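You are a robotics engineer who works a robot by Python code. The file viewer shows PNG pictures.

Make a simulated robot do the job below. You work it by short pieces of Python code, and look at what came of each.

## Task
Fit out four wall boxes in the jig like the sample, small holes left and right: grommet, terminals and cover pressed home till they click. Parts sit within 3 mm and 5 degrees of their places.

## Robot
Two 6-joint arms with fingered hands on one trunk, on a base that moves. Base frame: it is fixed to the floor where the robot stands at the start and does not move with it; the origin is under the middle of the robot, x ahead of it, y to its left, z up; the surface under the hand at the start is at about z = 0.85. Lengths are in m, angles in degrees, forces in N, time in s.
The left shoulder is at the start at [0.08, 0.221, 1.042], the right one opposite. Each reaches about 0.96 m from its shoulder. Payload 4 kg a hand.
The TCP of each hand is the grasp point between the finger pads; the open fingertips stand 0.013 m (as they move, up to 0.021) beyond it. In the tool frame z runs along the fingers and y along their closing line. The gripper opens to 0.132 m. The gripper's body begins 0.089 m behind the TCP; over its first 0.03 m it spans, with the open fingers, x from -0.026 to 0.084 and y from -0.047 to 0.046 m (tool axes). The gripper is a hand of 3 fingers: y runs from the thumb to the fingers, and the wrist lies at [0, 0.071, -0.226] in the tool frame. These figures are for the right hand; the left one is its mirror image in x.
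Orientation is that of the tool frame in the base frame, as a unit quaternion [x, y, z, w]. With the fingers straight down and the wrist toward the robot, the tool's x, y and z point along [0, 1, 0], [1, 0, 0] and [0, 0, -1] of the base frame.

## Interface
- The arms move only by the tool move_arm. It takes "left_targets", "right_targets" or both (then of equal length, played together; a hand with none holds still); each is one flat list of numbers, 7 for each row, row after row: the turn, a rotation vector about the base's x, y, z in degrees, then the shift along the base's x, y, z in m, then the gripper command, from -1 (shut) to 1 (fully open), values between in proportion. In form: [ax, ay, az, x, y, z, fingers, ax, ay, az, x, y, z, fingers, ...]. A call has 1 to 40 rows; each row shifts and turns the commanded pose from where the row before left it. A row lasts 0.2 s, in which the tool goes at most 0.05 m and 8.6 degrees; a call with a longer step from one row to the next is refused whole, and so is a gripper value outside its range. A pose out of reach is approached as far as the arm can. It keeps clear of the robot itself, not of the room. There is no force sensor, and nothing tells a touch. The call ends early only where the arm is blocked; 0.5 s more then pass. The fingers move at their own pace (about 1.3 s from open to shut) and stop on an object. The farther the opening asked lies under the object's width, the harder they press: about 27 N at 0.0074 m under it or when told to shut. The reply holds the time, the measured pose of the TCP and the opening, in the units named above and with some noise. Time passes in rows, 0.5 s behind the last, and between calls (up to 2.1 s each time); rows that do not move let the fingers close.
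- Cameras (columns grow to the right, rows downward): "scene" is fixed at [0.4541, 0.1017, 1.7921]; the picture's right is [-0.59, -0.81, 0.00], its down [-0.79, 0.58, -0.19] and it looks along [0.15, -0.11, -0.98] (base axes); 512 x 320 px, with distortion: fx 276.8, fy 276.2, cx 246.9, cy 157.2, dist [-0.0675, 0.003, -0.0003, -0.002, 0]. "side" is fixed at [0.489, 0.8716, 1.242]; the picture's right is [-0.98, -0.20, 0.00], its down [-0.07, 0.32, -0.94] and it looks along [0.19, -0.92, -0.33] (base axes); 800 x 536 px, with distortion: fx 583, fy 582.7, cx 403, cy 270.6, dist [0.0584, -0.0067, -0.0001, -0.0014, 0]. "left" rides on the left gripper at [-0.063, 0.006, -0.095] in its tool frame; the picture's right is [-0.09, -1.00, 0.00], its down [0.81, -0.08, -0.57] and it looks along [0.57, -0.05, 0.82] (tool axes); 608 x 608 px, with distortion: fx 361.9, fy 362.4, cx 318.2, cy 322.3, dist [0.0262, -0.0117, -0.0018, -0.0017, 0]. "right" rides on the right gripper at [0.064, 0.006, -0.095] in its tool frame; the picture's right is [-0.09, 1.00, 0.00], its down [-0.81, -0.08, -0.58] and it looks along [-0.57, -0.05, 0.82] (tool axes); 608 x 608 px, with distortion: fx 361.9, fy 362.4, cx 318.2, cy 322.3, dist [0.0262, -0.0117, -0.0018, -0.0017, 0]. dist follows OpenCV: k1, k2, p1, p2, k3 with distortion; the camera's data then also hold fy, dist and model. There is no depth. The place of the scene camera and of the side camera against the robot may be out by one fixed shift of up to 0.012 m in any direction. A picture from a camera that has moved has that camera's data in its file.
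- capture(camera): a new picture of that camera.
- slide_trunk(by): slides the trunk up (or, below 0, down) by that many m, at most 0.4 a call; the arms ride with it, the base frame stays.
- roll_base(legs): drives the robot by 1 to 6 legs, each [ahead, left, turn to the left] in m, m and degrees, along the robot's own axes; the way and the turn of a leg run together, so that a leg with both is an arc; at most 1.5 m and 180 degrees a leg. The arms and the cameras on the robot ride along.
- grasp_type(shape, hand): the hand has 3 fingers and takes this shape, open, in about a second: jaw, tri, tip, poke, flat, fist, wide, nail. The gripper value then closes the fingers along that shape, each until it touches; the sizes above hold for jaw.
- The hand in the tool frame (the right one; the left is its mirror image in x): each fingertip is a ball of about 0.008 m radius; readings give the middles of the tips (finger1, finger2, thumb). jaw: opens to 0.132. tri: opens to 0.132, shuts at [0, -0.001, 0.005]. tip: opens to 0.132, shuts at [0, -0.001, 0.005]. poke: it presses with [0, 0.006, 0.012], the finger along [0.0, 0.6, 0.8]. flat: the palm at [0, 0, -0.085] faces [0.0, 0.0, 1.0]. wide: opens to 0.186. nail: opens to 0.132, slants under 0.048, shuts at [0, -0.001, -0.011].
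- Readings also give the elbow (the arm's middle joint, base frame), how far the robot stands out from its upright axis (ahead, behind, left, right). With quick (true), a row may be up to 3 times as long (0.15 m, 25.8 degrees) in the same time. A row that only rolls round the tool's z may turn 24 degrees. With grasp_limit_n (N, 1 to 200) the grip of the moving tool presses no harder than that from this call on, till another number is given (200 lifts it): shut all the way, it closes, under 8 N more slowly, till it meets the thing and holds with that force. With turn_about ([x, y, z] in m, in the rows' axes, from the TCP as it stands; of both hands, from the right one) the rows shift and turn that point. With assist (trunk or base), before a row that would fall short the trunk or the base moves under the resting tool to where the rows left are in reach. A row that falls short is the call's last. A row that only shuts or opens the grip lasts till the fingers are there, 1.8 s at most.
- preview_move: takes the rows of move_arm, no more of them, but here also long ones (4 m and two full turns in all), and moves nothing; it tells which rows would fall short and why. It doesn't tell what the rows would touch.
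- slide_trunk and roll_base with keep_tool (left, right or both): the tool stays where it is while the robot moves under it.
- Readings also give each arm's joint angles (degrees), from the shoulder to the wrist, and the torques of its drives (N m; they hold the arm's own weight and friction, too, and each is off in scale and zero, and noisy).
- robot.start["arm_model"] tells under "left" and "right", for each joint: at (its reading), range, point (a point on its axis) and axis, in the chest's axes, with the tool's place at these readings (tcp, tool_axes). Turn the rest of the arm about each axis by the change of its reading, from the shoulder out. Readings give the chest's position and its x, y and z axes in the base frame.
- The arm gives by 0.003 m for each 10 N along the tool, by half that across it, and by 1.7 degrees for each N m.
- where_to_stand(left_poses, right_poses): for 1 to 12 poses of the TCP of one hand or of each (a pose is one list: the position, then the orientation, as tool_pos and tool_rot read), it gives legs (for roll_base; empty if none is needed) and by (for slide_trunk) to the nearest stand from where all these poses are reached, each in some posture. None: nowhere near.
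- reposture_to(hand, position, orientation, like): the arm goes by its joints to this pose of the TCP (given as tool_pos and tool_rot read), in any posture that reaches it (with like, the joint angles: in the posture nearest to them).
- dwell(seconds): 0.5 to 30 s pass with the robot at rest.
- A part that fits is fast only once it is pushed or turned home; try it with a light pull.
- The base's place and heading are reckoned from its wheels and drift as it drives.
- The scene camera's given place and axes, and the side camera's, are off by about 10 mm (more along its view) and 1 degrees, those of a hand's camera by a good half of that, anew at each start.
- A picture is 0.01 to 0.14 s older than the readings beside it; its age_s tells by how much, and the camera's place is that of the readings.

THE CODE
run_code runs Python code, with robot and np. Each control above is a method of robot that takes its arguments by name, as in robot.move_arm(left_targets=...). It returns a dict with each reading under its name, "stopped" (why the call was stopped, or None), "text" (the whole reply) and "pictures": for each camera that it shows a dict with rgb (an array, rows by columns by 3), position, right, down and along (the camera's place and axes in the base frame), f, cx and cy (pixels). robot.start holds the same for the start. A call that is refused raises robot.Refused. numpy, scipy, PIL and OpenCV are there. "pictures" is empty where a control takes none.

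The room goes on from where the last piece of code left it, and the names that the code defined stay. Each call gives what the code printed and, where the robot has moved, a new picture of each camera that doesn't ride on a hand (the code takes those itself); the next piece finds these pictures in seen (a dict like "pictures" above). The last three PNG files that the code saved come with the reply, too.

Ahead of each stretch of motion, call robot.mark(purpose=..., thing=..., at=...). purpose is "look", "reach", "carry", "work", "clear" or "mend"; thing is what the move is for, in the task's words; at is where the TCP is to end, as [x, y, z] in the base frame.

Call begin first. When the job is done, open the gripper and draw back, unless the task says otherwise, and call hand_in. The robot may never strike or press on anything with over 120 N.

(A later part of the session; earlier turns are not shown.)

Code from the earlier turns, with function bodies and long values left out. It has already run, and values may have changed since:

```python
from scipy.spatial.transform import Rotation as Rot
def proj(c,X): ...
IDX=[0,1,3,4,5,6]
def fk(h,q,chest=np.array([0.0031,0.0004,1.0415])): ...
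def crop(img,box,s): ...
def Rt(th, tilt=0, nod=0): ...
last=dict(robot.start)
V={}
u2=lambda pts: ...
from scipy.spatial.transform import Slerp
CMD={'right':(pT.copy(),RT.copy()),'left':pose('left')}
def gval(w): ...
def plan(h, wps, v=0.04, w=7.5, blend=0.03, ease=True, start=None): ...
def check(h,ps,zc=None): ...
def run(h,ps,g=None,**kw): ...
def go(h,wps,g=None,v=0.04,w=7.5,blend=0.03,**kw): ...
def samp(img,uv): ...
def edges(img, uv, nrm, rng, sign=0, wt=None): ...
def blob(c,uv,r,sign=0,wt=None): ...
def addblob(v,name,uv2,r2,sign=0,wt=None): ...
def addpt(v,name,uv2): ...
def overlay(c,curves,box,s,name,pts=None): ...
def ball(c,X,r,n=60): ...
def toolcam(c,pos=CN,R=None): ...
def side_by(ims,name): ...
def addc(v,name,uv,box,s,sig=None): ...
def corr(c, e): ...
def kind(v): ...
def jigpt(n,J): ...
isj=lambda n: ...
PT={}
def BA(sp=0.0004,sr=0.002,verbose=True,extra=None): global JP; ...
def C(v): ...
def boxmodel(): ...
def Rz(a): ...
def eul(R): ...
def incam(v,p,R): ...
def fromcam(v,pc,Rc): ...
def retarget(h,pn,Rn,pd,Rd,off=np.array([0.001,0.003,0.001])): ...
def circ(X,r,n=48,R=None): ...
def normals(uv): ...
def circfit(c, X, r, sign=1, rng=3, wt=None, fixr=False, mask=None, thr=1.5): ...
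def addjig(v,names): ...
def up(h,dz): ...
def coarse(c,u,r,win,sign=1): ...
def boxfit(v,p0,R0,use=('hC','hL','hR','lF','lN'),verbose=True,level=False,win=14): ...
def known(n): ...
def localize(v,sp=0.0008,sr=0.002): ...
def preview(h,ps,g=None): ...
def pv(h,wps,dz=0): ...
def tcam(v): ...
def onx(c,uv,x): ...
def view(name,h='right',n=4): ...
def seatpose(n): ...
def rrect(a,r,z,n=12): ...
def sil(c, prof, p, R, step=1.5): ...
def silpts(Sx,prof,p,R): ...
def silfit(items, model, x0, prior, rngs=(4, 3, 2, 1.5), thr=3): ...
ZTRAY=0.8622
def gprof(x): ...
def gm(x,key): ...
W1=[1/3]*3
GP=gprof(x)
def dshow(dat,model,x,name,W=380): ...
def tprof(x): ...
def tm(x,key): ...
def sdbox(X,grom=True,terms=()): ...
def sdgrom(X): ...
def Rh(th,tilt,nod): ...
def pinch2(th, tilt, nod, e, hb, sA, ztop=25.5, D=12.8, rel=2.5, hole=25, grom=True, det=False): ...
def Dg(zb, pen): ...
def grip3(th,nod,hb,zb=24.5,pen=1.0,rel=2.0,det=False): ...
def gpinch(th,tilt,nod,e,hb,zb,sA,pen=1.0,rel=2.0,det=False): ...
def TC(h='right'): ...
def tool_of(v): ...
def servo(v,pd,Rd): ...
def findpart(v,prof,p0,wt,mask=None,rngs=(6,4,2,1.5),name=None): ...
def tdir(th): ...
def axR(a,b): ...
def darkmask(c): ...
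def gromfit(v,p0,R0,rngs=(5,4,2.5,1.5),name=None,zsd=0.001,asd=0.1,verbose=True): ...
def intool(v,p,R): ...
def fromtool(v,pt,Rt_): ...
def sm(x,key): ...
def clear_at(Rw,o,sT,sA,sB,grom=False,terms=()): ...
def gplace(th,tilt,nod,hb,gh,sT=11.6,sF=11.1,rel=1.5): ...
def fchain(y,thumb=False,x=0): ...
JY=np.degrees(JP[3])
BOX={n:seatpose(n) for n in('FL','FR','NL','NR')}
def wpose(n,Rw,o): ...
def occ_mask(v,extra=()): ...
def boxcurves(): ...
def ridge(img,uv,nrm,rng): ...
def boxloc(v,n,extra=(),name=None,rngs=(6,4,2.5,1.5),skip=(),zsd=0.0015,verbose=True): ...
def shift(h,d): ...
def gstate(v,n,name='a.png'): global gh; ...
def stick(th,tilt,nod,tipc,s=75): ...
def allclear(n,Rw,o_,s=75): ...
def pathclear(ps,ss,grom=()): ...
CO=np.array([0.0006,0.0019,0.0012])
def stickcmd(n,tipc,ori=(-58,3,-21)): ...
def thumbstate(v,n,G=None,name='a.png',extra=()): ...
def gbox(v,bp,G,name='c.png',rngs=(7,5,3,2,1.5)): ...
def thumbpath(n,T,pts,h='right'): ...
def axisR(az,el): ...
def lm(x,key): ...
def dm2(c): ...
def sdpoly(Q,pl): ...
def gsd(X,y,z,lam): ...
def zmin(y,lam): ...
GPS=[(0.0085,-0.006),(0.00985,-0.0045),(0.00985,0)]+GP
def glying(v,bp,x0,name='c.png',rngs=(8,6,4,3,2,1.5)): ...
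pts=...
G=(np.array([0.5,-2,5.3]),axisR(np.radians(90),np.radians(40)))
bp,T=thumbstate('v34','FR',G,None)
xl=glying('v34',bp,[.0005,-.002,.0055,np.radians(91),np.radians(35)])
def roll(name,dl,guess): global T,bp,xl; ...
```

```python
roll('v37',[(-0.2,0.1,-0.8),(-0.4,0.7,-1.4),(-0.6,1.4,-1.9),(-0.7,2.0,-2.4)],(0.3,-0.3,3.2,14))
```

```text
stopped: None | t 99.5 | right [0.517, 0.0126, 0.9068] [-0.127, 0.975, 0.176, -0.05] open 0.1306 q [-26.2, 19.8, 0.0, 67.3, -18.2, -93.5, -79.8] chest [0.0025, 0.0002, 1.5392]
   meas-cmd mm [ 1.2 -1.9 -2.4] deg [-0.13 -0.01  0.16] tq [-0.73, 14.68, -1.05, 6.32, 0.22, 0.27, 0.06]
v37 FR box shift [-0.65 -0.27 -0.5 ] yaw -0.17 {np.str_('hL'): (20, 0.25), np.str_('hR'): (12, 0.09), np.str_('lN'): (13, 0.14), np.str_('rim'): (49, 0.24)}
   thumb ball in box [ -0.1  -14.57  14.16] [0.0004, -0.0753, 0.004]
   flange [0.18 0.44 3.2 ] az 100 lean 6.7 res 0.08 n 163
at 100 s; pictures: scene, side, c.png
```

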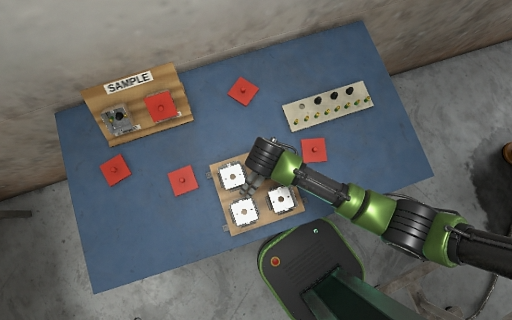

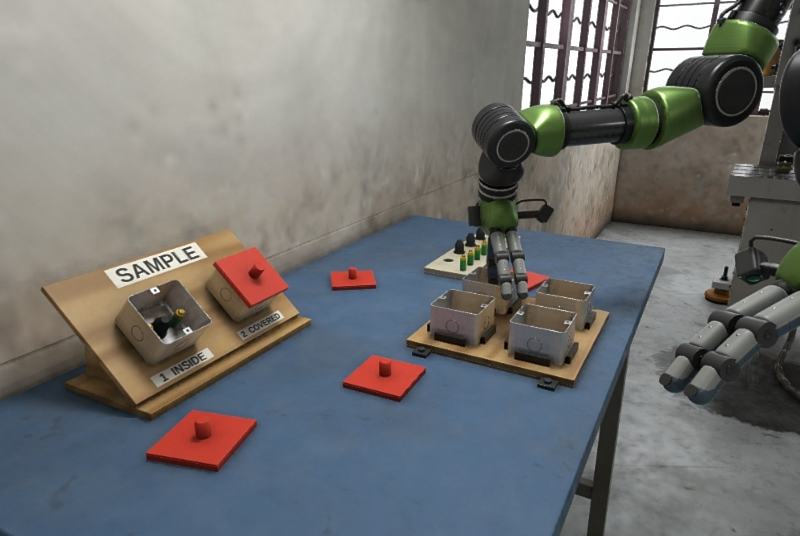

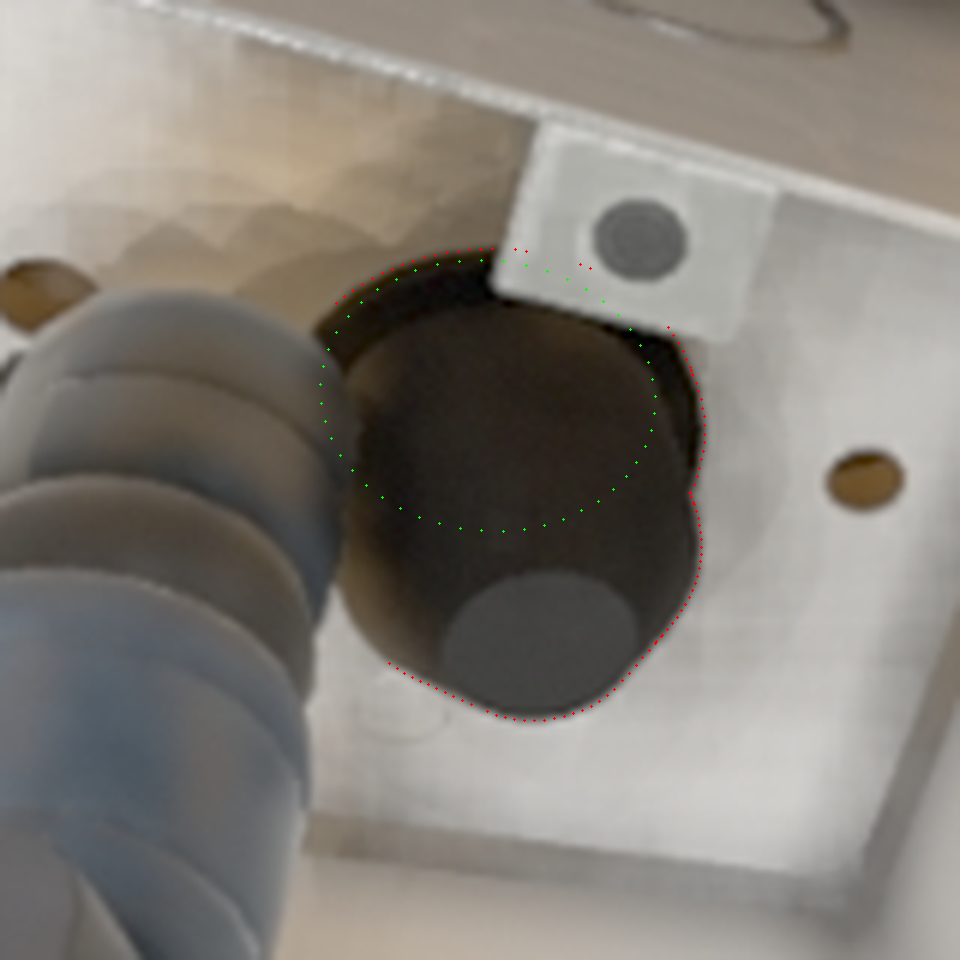

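```python
robot.mark(purpose='work',thing='first grommet, press home',at=thumbpath('FR',T,[(0,0,35)])[0][0].tolist())
r=run('right',thumbpath('FR',T,[T+[0,-2,-0.3],T+[0,-5,1],(0,-21,24),(0,-17,38),(0,-8,45),(0,0,44)]))
G=(np.array([0,0,2.]),np.eye(3))
view('v38');bp,T=thumbstate('v38','FR',G,'a.png');G=gbox('v38',bp,G,'c.png')
```

```text
stopped: None | t 101.3 | right [0.5202, 0.028, 0.9378] [-0.128, 0.975, 0.176, -0.051] open 0.1314 q [-27.5, 20.9, 0.0, 70.7, -18.2, -98.1, -80.0] chest [0.0027, 0.0009, 1.5392]
   meas-cmd mm [ 0.1 -0.4 -1.3] deg [-0.14  0.08  0.29] tq [-0.45, 14.57, -1.09, 6.05, -0.01, 0.02, 0.05]
v38 FR box shift [-0.19 -0.14 -1.3 ] yaw -0.02 {np.str_('hL'): (20, 0.11), np.str_('hR'): (20, 0.1), np.str_('lN'): (16, 0.11), np.str_('rim'): (35, 0.25)}
   thumb ball in box [-0.72  1.03 44.17] [-0.0003, -0.0759, 0.0042]
   flange in box [0.43 0.26 1.89] axis [0.002 0.001 1.   ] lean 0.1
at 101 s; pictures: scene, side, a.png, c.png
```

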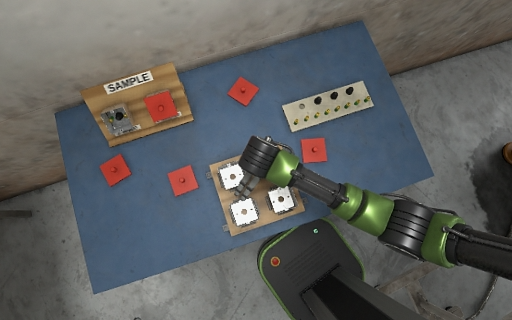

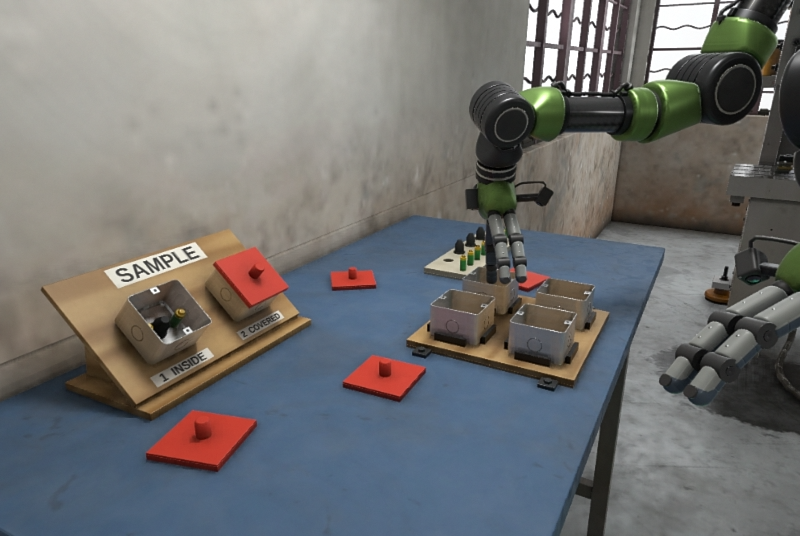

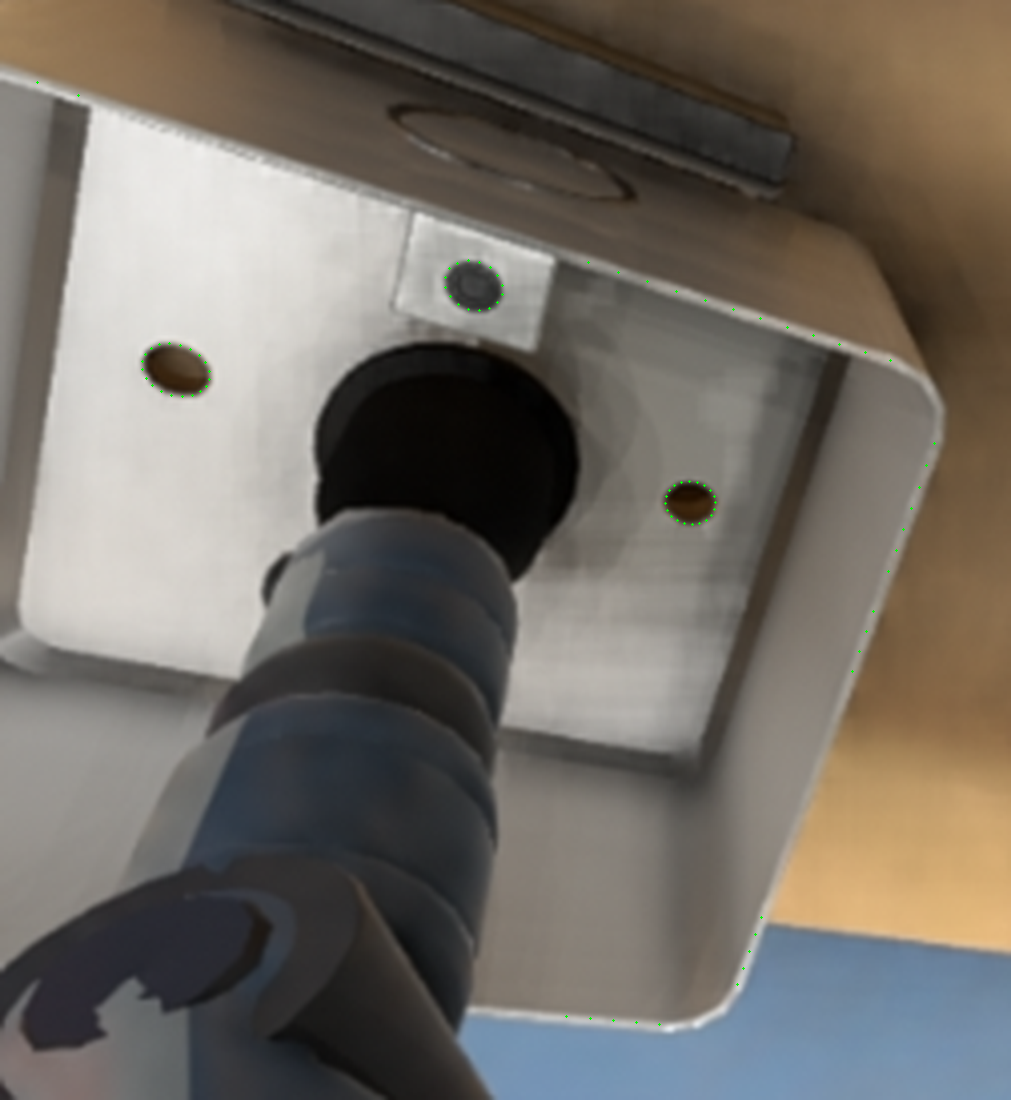

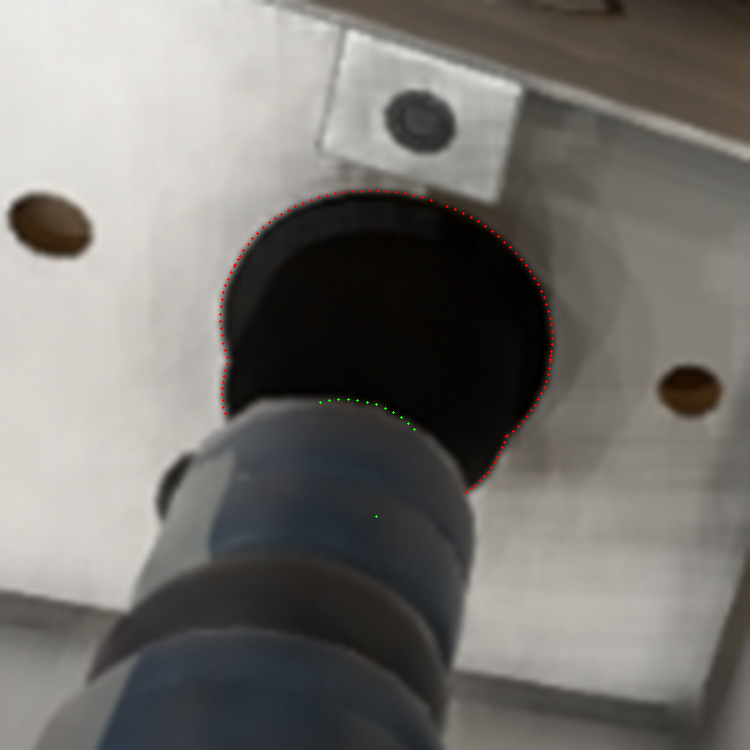

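```python
def seat_h(v,bp,prof,xy=(0,0),h0=0.001,wt=W1,name=None,rngs=(5,3,2,1.5),extra=(),mask=None):
    c=C(v);M=occ_mask(v,extra);cb=bp[1].T@(c['position']-bp[0])
    m=lambda x,key:(prof,bp[0]+bp[1]@np.array([xy[0]+x[1],xy[1]+x[2],x[0]]),bp[1])
    def mk(Sx):
        iu=np.clip(Sx[:,3:5].round().astype(int),0,607);X=(silpts(Sx,*m([h0,0,0],0))-bp[0])@bp[1];Y=X+(cb-X)*((0.049-X[:,2])/(cb[2]-X[:,2]))[:,None]
        ok=(M[iu[:,1],iu[:,0]]==0)&(np.abs(Y[:,:2]).max(1)<0.0355)&~((np.abs(Y[:,0])>0.0265)&(np.abs(Y[:,1])<0.006))
        return ok if mask is None else ok&mask(Sx)
    x,sd,res,n,dat=silfit([(c,0,wt,mk)],m,[h0,0,0],[.005,.00003,.00003],rngs,thr=3)
    print('   seat height %.2f mm'%(x[0]*1000),'off',(x[1:]*1000).round(2),'res %.2f n %d'%(res,n))
    if name: dshow(dat,m,x,name,600)
    return x[0]
def force(h,tq0):
    # tool force from the change of the drives' torques
    q=np.array(last[h+'_joint angles']);J=[]
    for i in IDX:
        d=np.zeros(7);d[i]=0.1;J.append((fk(h,q+d)[0]-fk(h,q)[0])/np.radians(0.1))
    dt=(np.array(last[h+'_joint torques'])-tq0)[IDX]
    return -np.linalg.lstsq(np.array(J),dt,rcond=None)[0]
seat_h('v38',bp,GP,h0=0.002);tq0=np.array(last['right_joint torques'])
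for nm,zs in[('v39',(39,36,33)),('v40',(30,27.5))]:
    if nm=='v39': base=(CMD['right'][0]-bp[1]@T/1000,CMD['right'][1])
    r=run('right',[(base[0]+[0,0,z/1000],base[1]) for z in zs]);print('   force',force('right',tq0).round(1),r['right_fingertips'][2])
    view(nm);bp,T=thumbstate(nm,'FR',G,None);seat_h(nm,bp,GP,name=nm+'.png')
```

```text
seat height 1.72 mm off [0.53 0.25] res 0.08 n 114
stopped: None | t 102.1 | right [0.5211, 0.0254, 0.9295] [-0.127, 0.975, 0.174, -0.048] open 0.1314 q [-27.5, 21.3, 0.0, 68.7, -18.4, -96.5, -79.5] chest [0.001, 0.0015, 1.5407]
   meas-cmd mm [ 0.6 -1.9  1.6] deg [-0.32 -0.26  0.13] tq [-0.03, 12.36, -1.39, 4.55, -0.13, 0.29, 0.02]
   force [-0.9  0.3  5.2] [-0.0003, -0.0759, 0.0042]
v39 FR box shift [ 1.21 -1.39 -0.6 ] yaw -0.22 {np.str_('hL'): (20, 0.22), np.str_('hR'): (20, 0.1), np.str_('lN'): (16, 0.09), np.str_('rim'): (31, 0.22)}
   thumb ball in box [ 0.65  0.43 35.84] [-0.0003, -0.0759, 0.0042]
   seat height 0.27 mm off [ 0.49 -0.1 ] res 0.08 n 112
stopped: None | t 103.1 | right [0.5226, 0.0272, 0.9251] [-0.124, 0.977, 0.165, -0.048] open 0.1297 q [-27.9, 21.9, 0.0, 67.1, -19.4, -96.3, -78.6] chest [-0.0002, 0.0017, 1.5404]
   meas-cmd mm [ 2.1 -0.1  2.7] deg [-1.39 -0.34 -0.19] tq [0.31, 10.03, -1.21, 2.5, 0.09, 1.02, 0.16]
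   force [-3.7 -0.8 13.4] [0.0, -0.0749, 0.0046]
v40 FR box shift [ 0.71 -0.8  -1.72] yaw -0.13 {np.str_('hL'): (20, 0.19), np.str_('hR'): (20, 0.11), np.str_('lN'): (16, 0.07), np.str_('rim'): (35, 0.05)}
   thumb ball in box [ 1.54  0.02 34.19] [0.0, -0.0749, 0.0046]
   seat height 0.66 mm off [ 0.34 -0.07] res 0.12 n 115
at 103 s; pictures: scene, side, v39.png, v40.png
```

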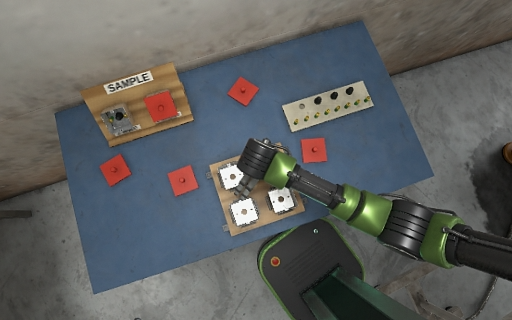

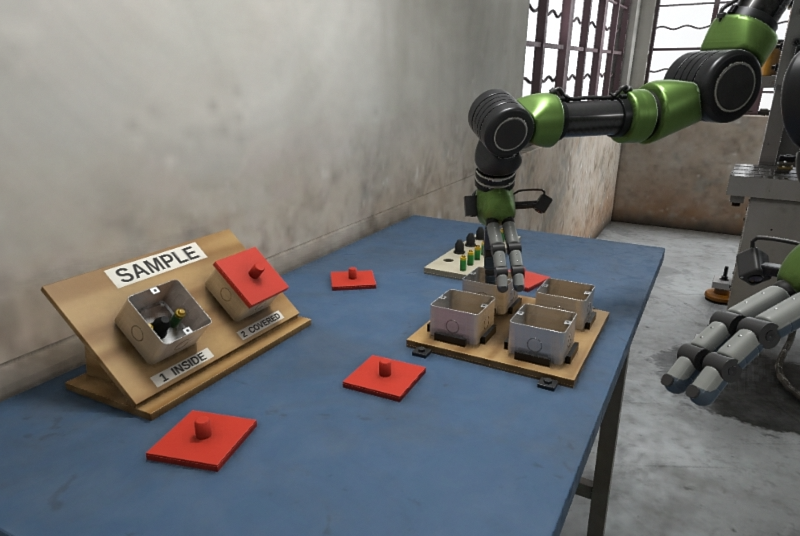

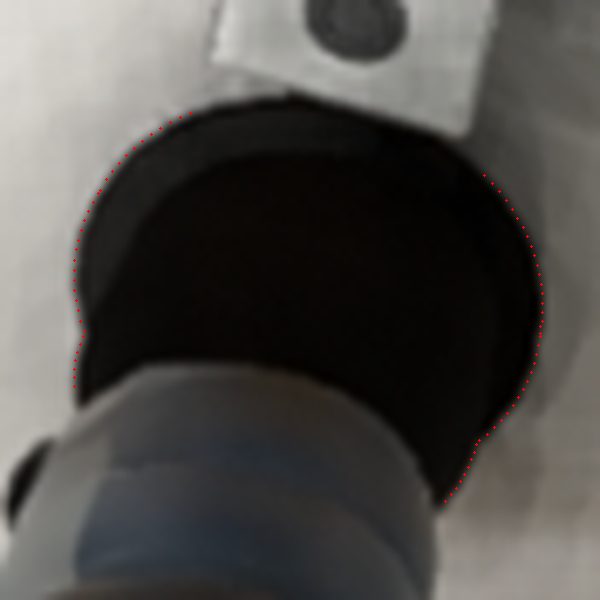

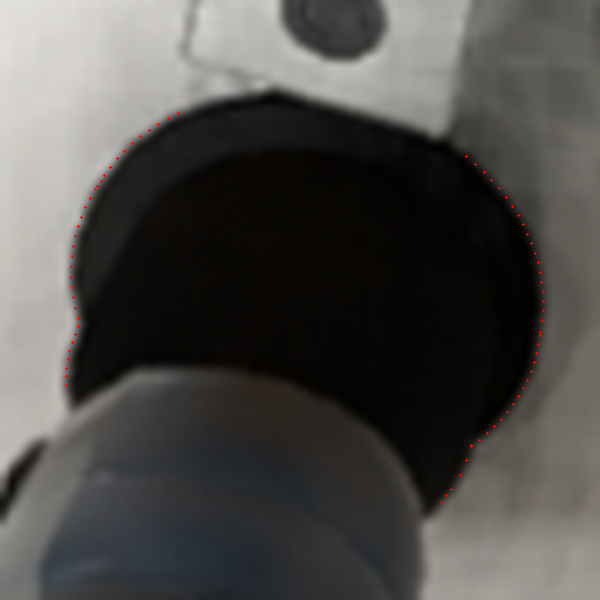

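```python
def seat_h(v,bp,prof,xy=(0,0),h0=0.001,wt=W1,name=None,rngs=(5,3,2,1.5),extra=(),mask=None):
    c=C(v);M=occ_mask(v,extra);cb=bp[1].T@(c['position']-bp[0]);az=np.array([xy[0]-cb[0],xy[1]-cb[1]]);az=np.array([-az[1],az[0]])/np.linalg.norm(az)
    m=lambda x,key:(prof,bp[0]+bp[1]@np.array([xy[0]+x[1]*az[0],xy[1]+x[1]*az[1],x[0]]),bp[1])
    def mk(Sx):
        iu=np.clip(Sx[:,3:5].round().astype(int),0,607);X=(silpts(Sx,*m([h0,0,0],0))-bp[0])@bp[1];Y=X+(cb-X)*((0.049-X[:,2])/(cb[2]-X[:,2]))[:,None]
        ok=(M[iu[:,1],iu[:,0]]==0)&(np.abs(Y[:,:2]).max(1)<0.0355)&~((np.abs(Y[:,0])>0.0265)&(np.abs(Y[:,1])<0.006))
        return ok if mask is None else ok&mask(Sx)
    x,sd,res,n,dat=silfit([(c,0,wt,mk)],m,[h0,0],[.005,.001],rngs,thr=3)
    print('  ',v,'seat height %.2f mm'%(x[0]*1000),'side %.2f'%(x[1]*1000),'res %.2f n %d'%(res,n))
    if name: dshow(dat,m,x,name,600)
    return x[0]
for v in('v38','v39','v40'): seat_h(v,boxloc(v,'FR',[(GP,BOX['FR'][0],np.eye(3))],verbose=False),GP)
base=(base[0]-bp[1]@[0.001,0,0],base[1])
for nm,zs in[('v41',(25,22.5)),('v42',(20,17.5))]:
    r=run('right',[(base[0]+[0,0,z/1000],base[1]) for z in zs]);print('   force',force('right',tq0).round(1),r['right_fingertips'][2])
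    view(nm);bp,T=thumbstate(nm,'FR',G,None);seat_h(nm,bp,GP,name=nm+'.png')
    if np.hypot(T[0],T[1])>3 or r['stopped']: break
```

```text
v38 seat height 2.71 mm side 0.30 res 0.22 n 113
   v39 seat height 1.15 mm side -0.05 res 0.21 n 113
   v40 seat height 1.30 mm side -0.03 res 0.18 n 119
stopped: None | t 103.9 | right [0.5225, 0.0272, 0.9246] [-0.124, 0.978, 0.158, -0.046] open 0.1312 q [-28.1, 22.0, 0.0, 66.8, -20.1, -96.2, -78.2] chest [-0.0006, 0.0026, 1.5393]
   meas-cmd mm [ 3.  -0.3  7.2] deg [-2.16 -0.67 -0.2 ] tq [1.86, 5.89, -1.16, -0.79, 0.05, 1.09, 0.18]
   force [-5.4  1.1 22.7] [-0.0002, -0.0744, 0.0055]
v41 FR box shift [-0.39 -0.47 -1.26] yaw -0.09 {np.str_('hL'): (20, 0.17), np.str_('hR'): (20, 0.06), np.str_('lN'): (16, 0.11), np.str_('rim'): (29, 0.27)}
   thumb ball in box [ 1.59 -0.11 34.81] [-0.0002, -0.0744, 0.0055]
   v41 seat height 1.16 mm side -0.04 res 0.15 n 115
stopped: None | t 104.9 | right [0.5232, 0.0277, 0.9226] [-0.122, 0.98, 0.15, -0.042] open 0.1296 q [-28.6, 22.4, 0.0, 65.9, -20.9, -96.0, -77.5] chest [-0.002, 0.0026, 1.5399]
   meas-cmd mm [ 3.7  0.2 10.2] deg [-3.05 -1.2  -0.49] tq [2.14, 3.2, -1.1, -1.87, 0.21, 1.44, 0.19]
   force [-5.8  1.3 27.7] [-0.0001, -0.0735, 0.0044]
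v42 FR box shift [ 0.13 -0.5  -0.75] yaw -0.08 {np.str_('hL'): (20, 0.22), np.str_('hR'): (20, 0.09), np.str_('lN'): (16, 0.11), np.str_('rim'): (27, 0.24)}
   thumb ball in box [ 1.8  -0.14 33.69] [-0.0001, -0.0735, 0.0044]
   v42 seat height 1.22 mm side -0.06 res 0.23 n 113
at 105 s; pictures: scene, side, v41.png, v42.png
```

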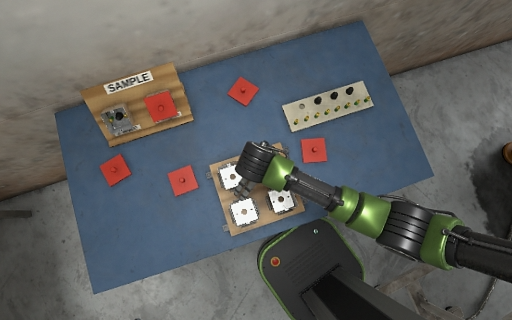

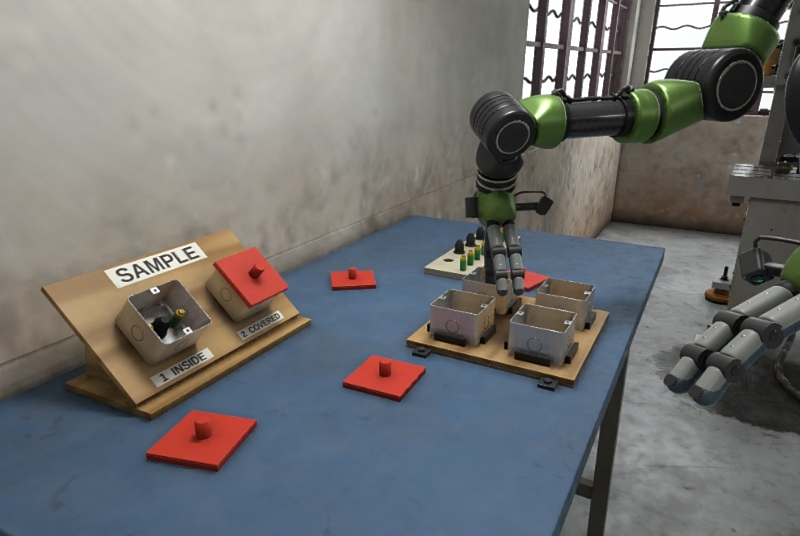

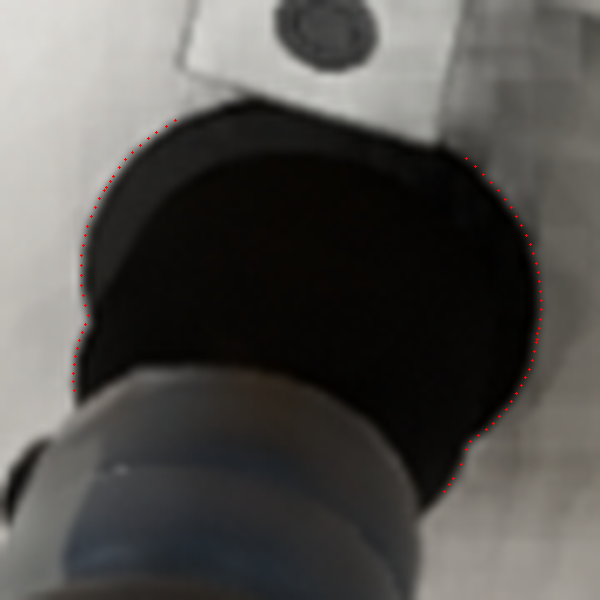

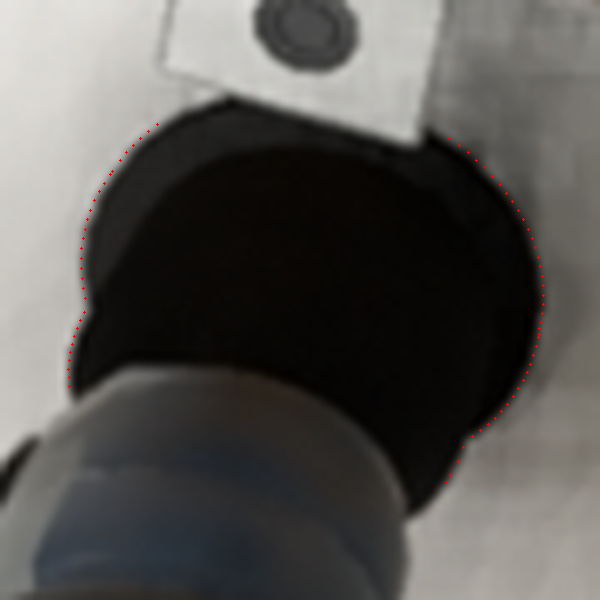

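```python
robot.mark(purpose='clear',thing='first grommet',at=(base[0]+[0,0,0.066]).tolist())
r=run('right',[(base[0]+[0,0,z/1000],base[1]) for z in(26,38,54,66)])
view('v43');bp,T=thumbstate('v43','FR',G,'a.png');seat_h('v43',bp,GP,name='b.png');G=gbox('v43',bp,G,'c.png')
```

```text
stopped: None | t 106.4 | right [0.521, 0.0271, 0.96] [-0.128, 0.975, 0.177, -0.05] open 0.1311 q [-27.4, 20.7, 0.0, 74.7, -18.4, -101.7, -81.3] chest [0.0033, 0.0007, 1.5401]
   meas-cmd mm [ 1.5 -0.4 -0.9] deg [-0.01 -0.01  0.26] tq [-0.37, 14.5, -1.35, 6.46, 0.01, -0.07, -0.03]
v43 FR box shift [ 0.45 -0.1  -1.77] yaw -0.10 {np.str_('hL'): (20, 0.2), np.str_('hR'): (20, 0.12), np.str_('lN'): (16, 0.14), np.str_('rim'): (38, 0.27)}
   thumb ball in box [ 0.26  1.02 67.04] [0.0006, -0.0754, 0.0037]
   v43 seat height 1.33 mm side -0.00 res 0.11 n 200
   flange in box [ 0.28 -0.03  0.62] axis [ 0.001 -0.     1.   ] lean 0.1
at 106 s; pictures: scene, side, a.png, b.png, c.png
```

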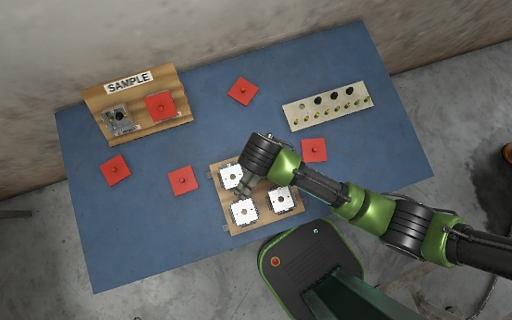

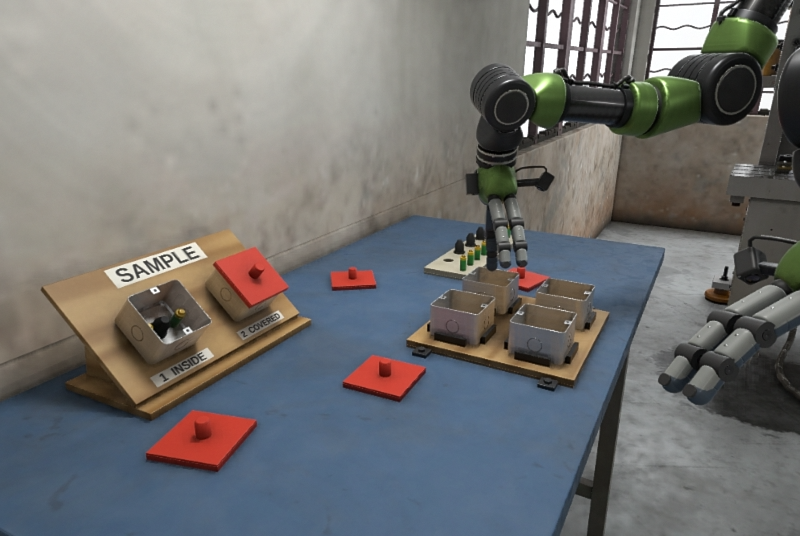

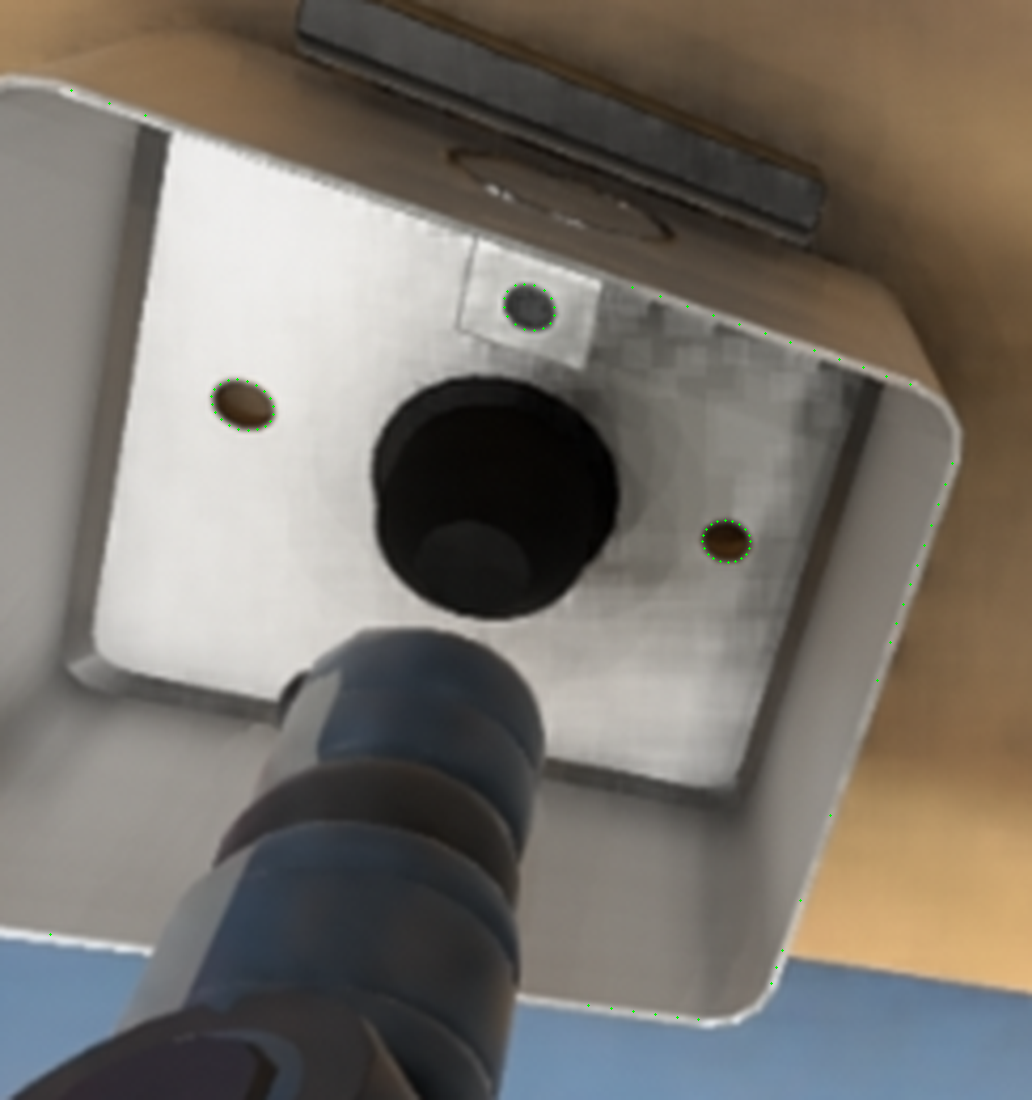

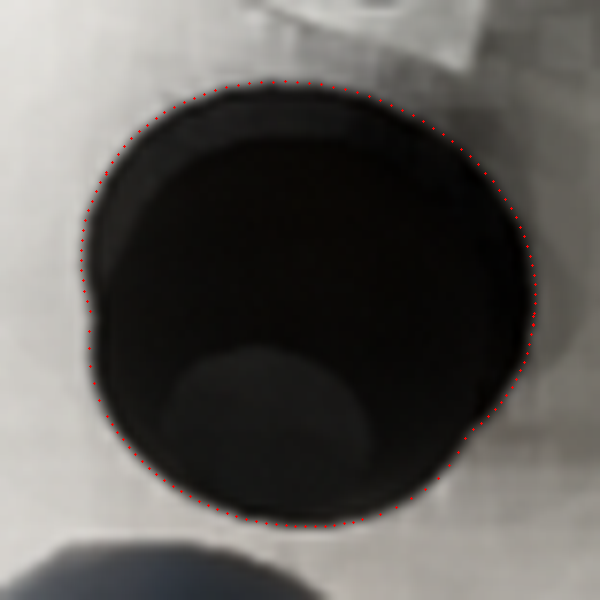

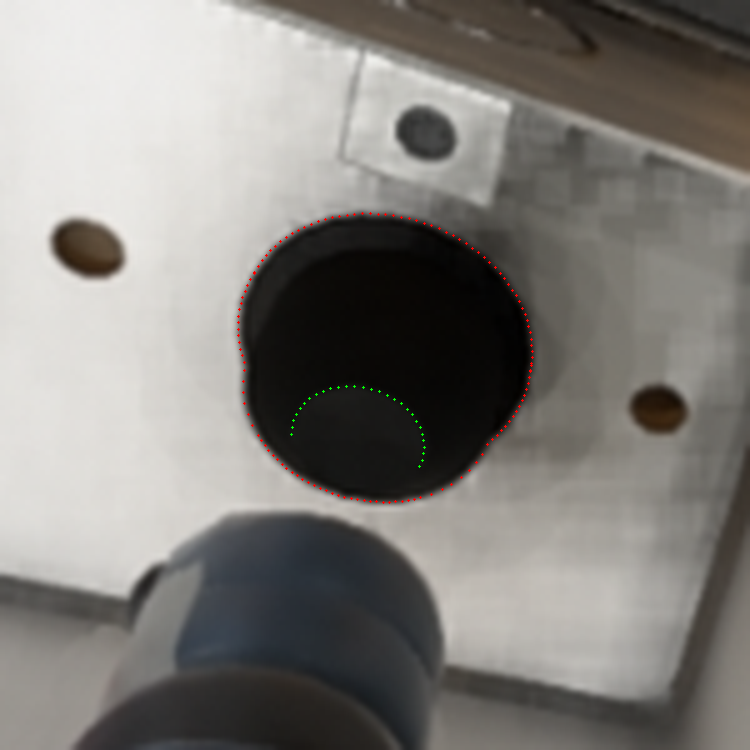

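```python
BOX['FR']=(BOX['FR'][0]+[0.0004,-0.0004,-0.0008],BOX['FR'][1])
for n in('FL','NL','NR'): BOX[n]=(BOX[n][0]+[0,0,-0.0008],BOX[n][1])
HG=JY-57;RG=Rt(HG,0,-4)
def gpick_pose(g): return g+np.array([0,0,0.030])-RG@np.array([0,0.0024,0]),RG
g=np.r_[PT['g2'][:2],ZTRAY];pd,Rd=gpick_pose(g)
robot.mark(purpose='reach',thing='second grommet',at=(pd+CO).tolist())
ps=plan('right',[(CMD['right'][0]+[0.003,-0.03,0.008],Slerp([0,1],Rot.from_matrix([CMD['right'][1],Rd]))(0.1).as_matrix()),(pd+CO+[-0.01,0.05,0.055],Rd),(pd+CO+[0,0,0.02],Rd)],v=0.045,blend=0.02)
print(pathclear(ps,[(75,50,25)]*len(ps)));check('right',ps)
r=run('right',ps,g=gval(0.024))
view('v44');g=findpart('v44',GP,g,W1,mask=darkmask(C('v44')),name='a.png');crop(V['v44']['rgb'],(0,0,608,608),1.5).save('b.png')
o=gromfit('v44',g,np.eye(3),asd=0.002)
```

```text
[21.0, 25.6, 34.2, 40.2, 44.0, 50.4, 77.3, 99, 99, 99]
ik err 0.0000 min [ -26.   18.   61.  -35. -102. -104.] max [  5.  24.  79. -20. -74. -83.]
stopped: None | t 108.9 | right [0.6194, -0.3173, 0.9109] [-0.141, 0.989, 0.038, -0.007] open 0.0227 q [4.9, 24.0, 0.0, 60.7, -34.5, -73.5, -104.4] chest [0.0031, 0.0, 1.5395]
   meas-cmd mm [ 1.2 -2.9 -2.3] deg [ 0.36  0.29 -0.02] tq [0.32, 15.13, -1.23, 7.21, -0.47, 0.28, 0.0]
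v44 part [ 0.618  -0.3142  0.8622] shift [ 1.01 -0.19] res 0.11 n 188
v44 grommet [ 0.6178 -0.3143  0.8627] axis [-0.     0.001  1.   ] lean 0.0 in tool [-1.24  0.48 48.05] [ 0.001  0.076 -0.997] res 0.09 n 189 6
at 109 s; pictures: scene, side, a.png, b.png
```

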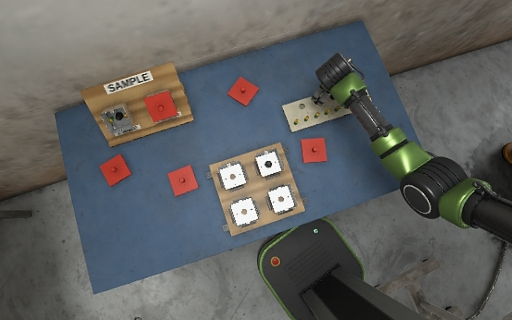

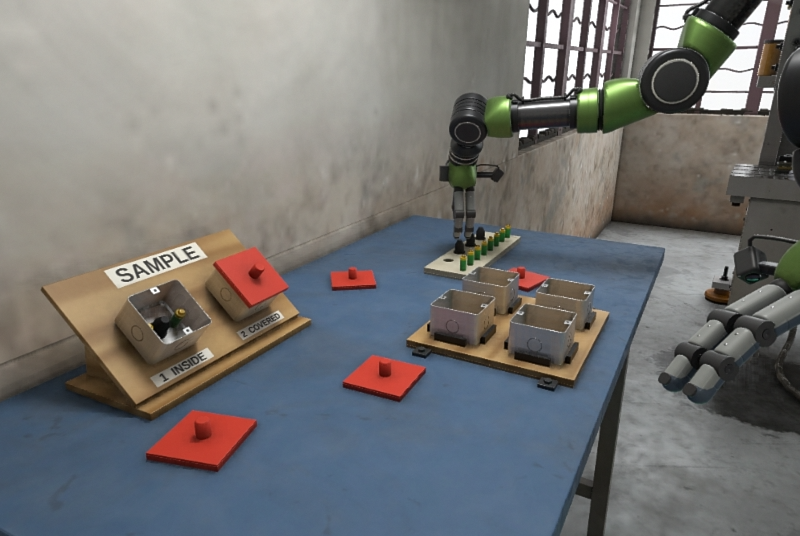

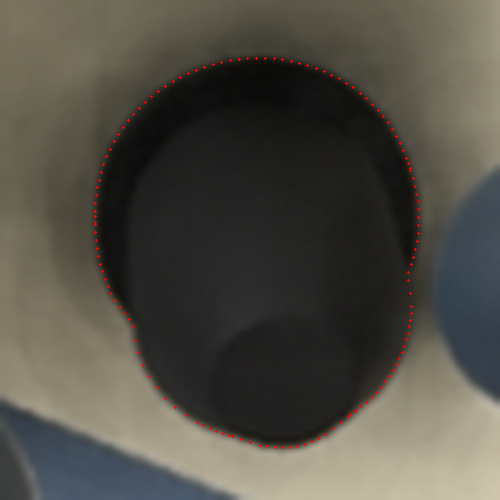

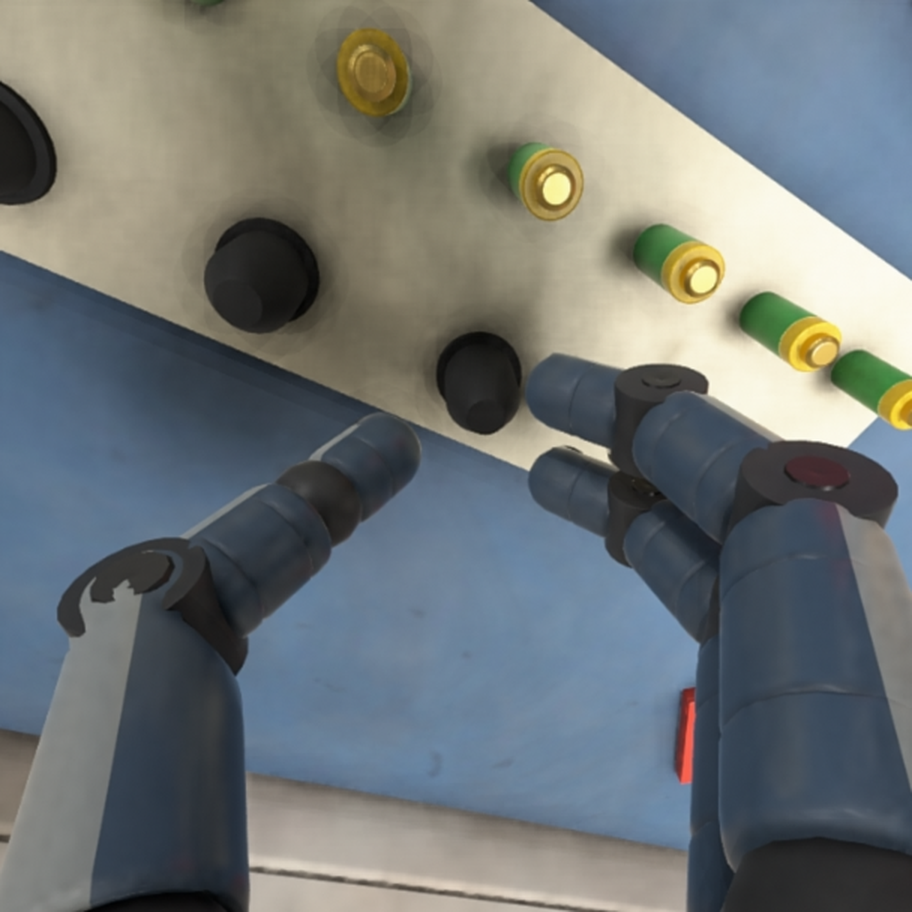

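```python
import inspect
from PIL import Image
Image.fromarray(V['v44']['rgb'].astype(np.uint8)).save('a.png')
```

```text
at 109 s; pictures: a.png
```

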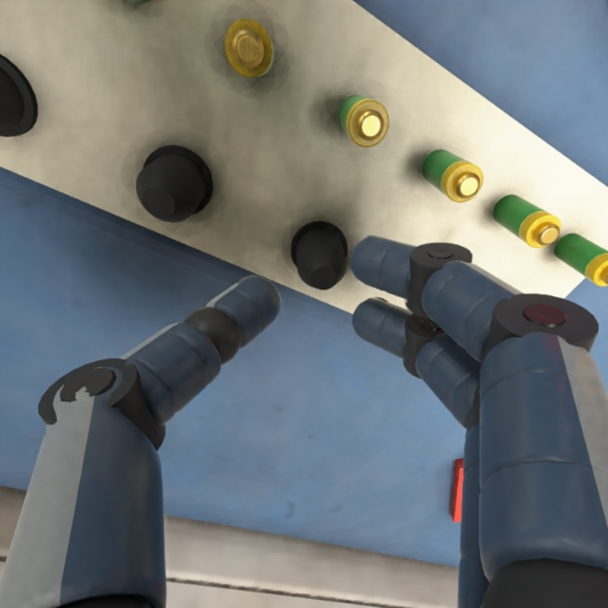

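```python
tg=servo('v44',*gpick_pose(g))
print(tg[0]-CMD['right'][0],np.degrees(Rot.from_matrix(tg[1]@CMD['right'][1].T).as_rotvec()))
robot.mark(purpose='reach',thing='second grommet',at=list(map(float,tg[0])))
go('right',[tg],v=0.012)
view('v45')
g_=findpart('v45',GP,g,W1,darkmask(C('v45')),name='a.png')
print(intool('v45',g_,np.eye(3))[0]*1000, last['right_fingertips'])
```

```text
[ 0.0009  0.002  -0.0185] [-0.2806 -0.1449  0.0498]
ik err 0.0000 min [   4.   24.   56.  -36.  -73. -103.] max [   4.   25.   59.  -35.  -71. -101.]
stopped: None | t 109.8 | right [0.6201, -0.3136, 0.894] [-0.141, 0.989, 0.034, -0.004] open 0.0227 q [4.5, 24.9, 0.0, 56.1, -35.7, -70.4, -101.4] chest [0.0033, 0.0, 1.5395]
   meas-cmd mm [ 1.  -1.2 -0.7] deg [ 0.23  0.03 -0.08] tq [-1.12, 15.78, -0.95, 6.2, -0.44, 0.18, -0.01]
v45 part [ 0.6164 -0.3142  0.8622] shift [-1.56 -0.01] res 0.19 n 223
[ 0.7857 -0.0839 30.0571] [[0.0121, 0.0201, 0.0054], [-0.0124, 0.0197, 0.0049], [-0.0005, -0.0211, 0.0042]]
at 110 s; pictures: scene, side, a.png
```

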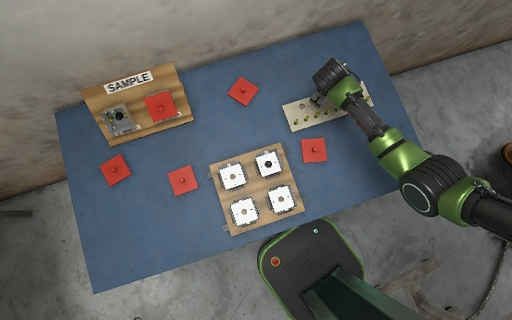

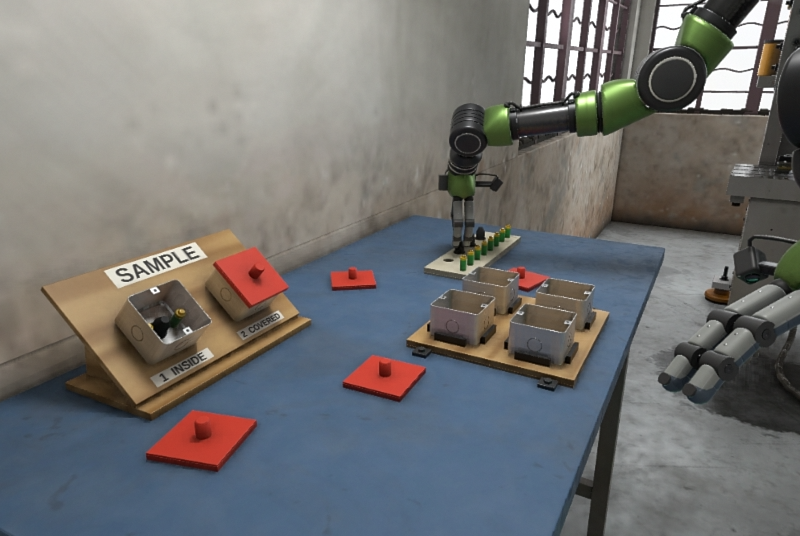

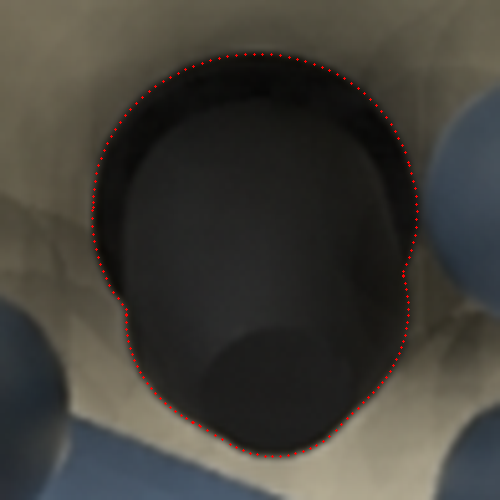

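```python
o=gromfit('v45',g_,np.eye(3),zsd=0.002,asd=0.01)
r=run('right',[CMD['right']],-1,grasp_limit_n=5)
print(last['right_fingertips'])
view('v46');o=gromfit('v46',g_,np.eye(3),name='a.png')
```

```text
v45 grommet [ 0.6159 -0.3144  0.8632] axis [-0.003 -0.001  1.   ] lean 0.2 in tool [ 1.32 -0.   29.08] [ 0.002  0.068 -0.998] res 0.09 n 223 6
stopped: None | t 111.3 | right [0.62, -0.3135, 0.8943] [-0.141, 0.989, 0.035, -0.004] open 0.0046 q [4.5, 24.8, 0.0, 56.2, -35.7, -70.4, -101.4] chest [0.0031, 0.0, 1.5395]
   meas-cmd mm [ 0.9 -1.1 -0.4] deg [ 0.35  0.05 -0.08] tq [-0.11, 14.8, -1.1, 6.3, -0.22, 0.14, 0.0]
[[0.013, 0.011, 0.0055], [-0.0118, 0.0087, 0.0046], [0.0001, -0.0124, 0.0036]]
v46 grommet [ 0.6158 -0.3143  0.8632] axis [-0.011  0.029  1.   ] lean 1.8 in tool [ 1.42  0.03 29.39] [ 0.001  0.099 -0.995] res 0.09 n 98 21
at 111 s; pictures: scene, side, a.png
```

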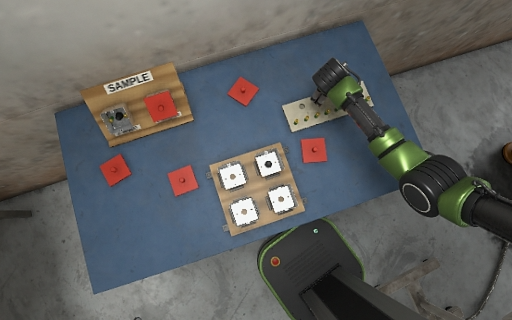

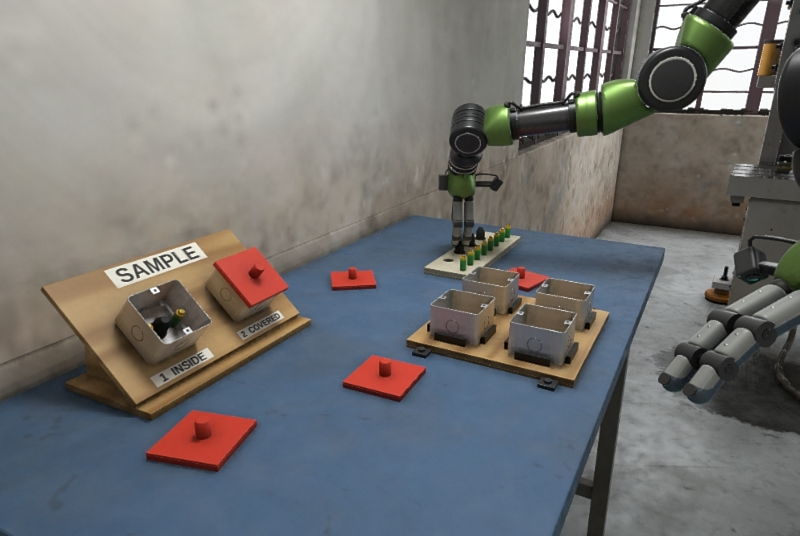

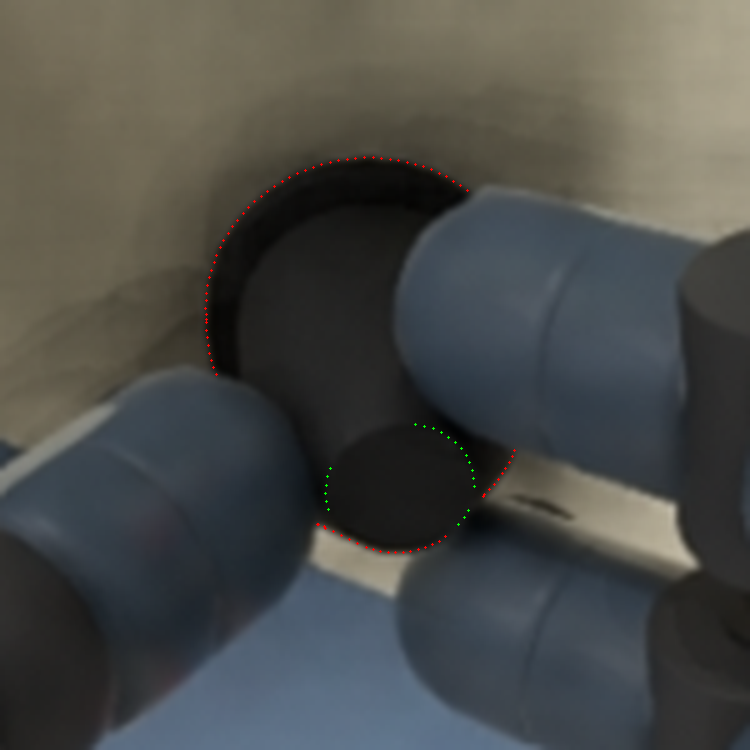

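```python
robot.mark(purpose='carry',thing='second grommet',at=list(map(float,BOX['FL'][0]+[0,0,0.035])))
ps=[up('right',z) for z in (0.003,0.008,0.016,0.028,0.045)]
r=run('right',ps)
print(last['right_fingertips'])
gh=intool('v46',*o)
view('v47');o=gromfit('v47',*fromtool('v47',*gh),name='a.png');gh=intool('v47',*o)
```

```text
stopped: None | t 112.8 | right [0.6189, -0.3133, 0.9378] [-0.141, 0.99, 0.03, -0.006] open 0.0046 q [4.3, 23.1, 0.0, 66.4, -34.7, -77.7, -106.5] chest [0.003, 0.0001, 1.5395]
   meas-cmd mm [-0.2 -0.9 -1.9] deg [-0.25  0.19 -0.08] tq [0.21, 15.72, -1.61, 7.03, -0.23, 0.06, -0.02]
[[0.0118, 0.0112, 0.0046], [-0.0118, 0.0087, 0.0046], [0.0001, -0.0124, 0.0036]]
v47 grommet [ 0.6164 -0.3157  0.9075] axis [-0.008  0.054  0.999] lean 3.1 in tool [ 1.5  -0.34 29.56] [-0.005  0.115 -0.993] res 0.09 n 90 19
at 113 s; pictures: scene, side, a.png
```

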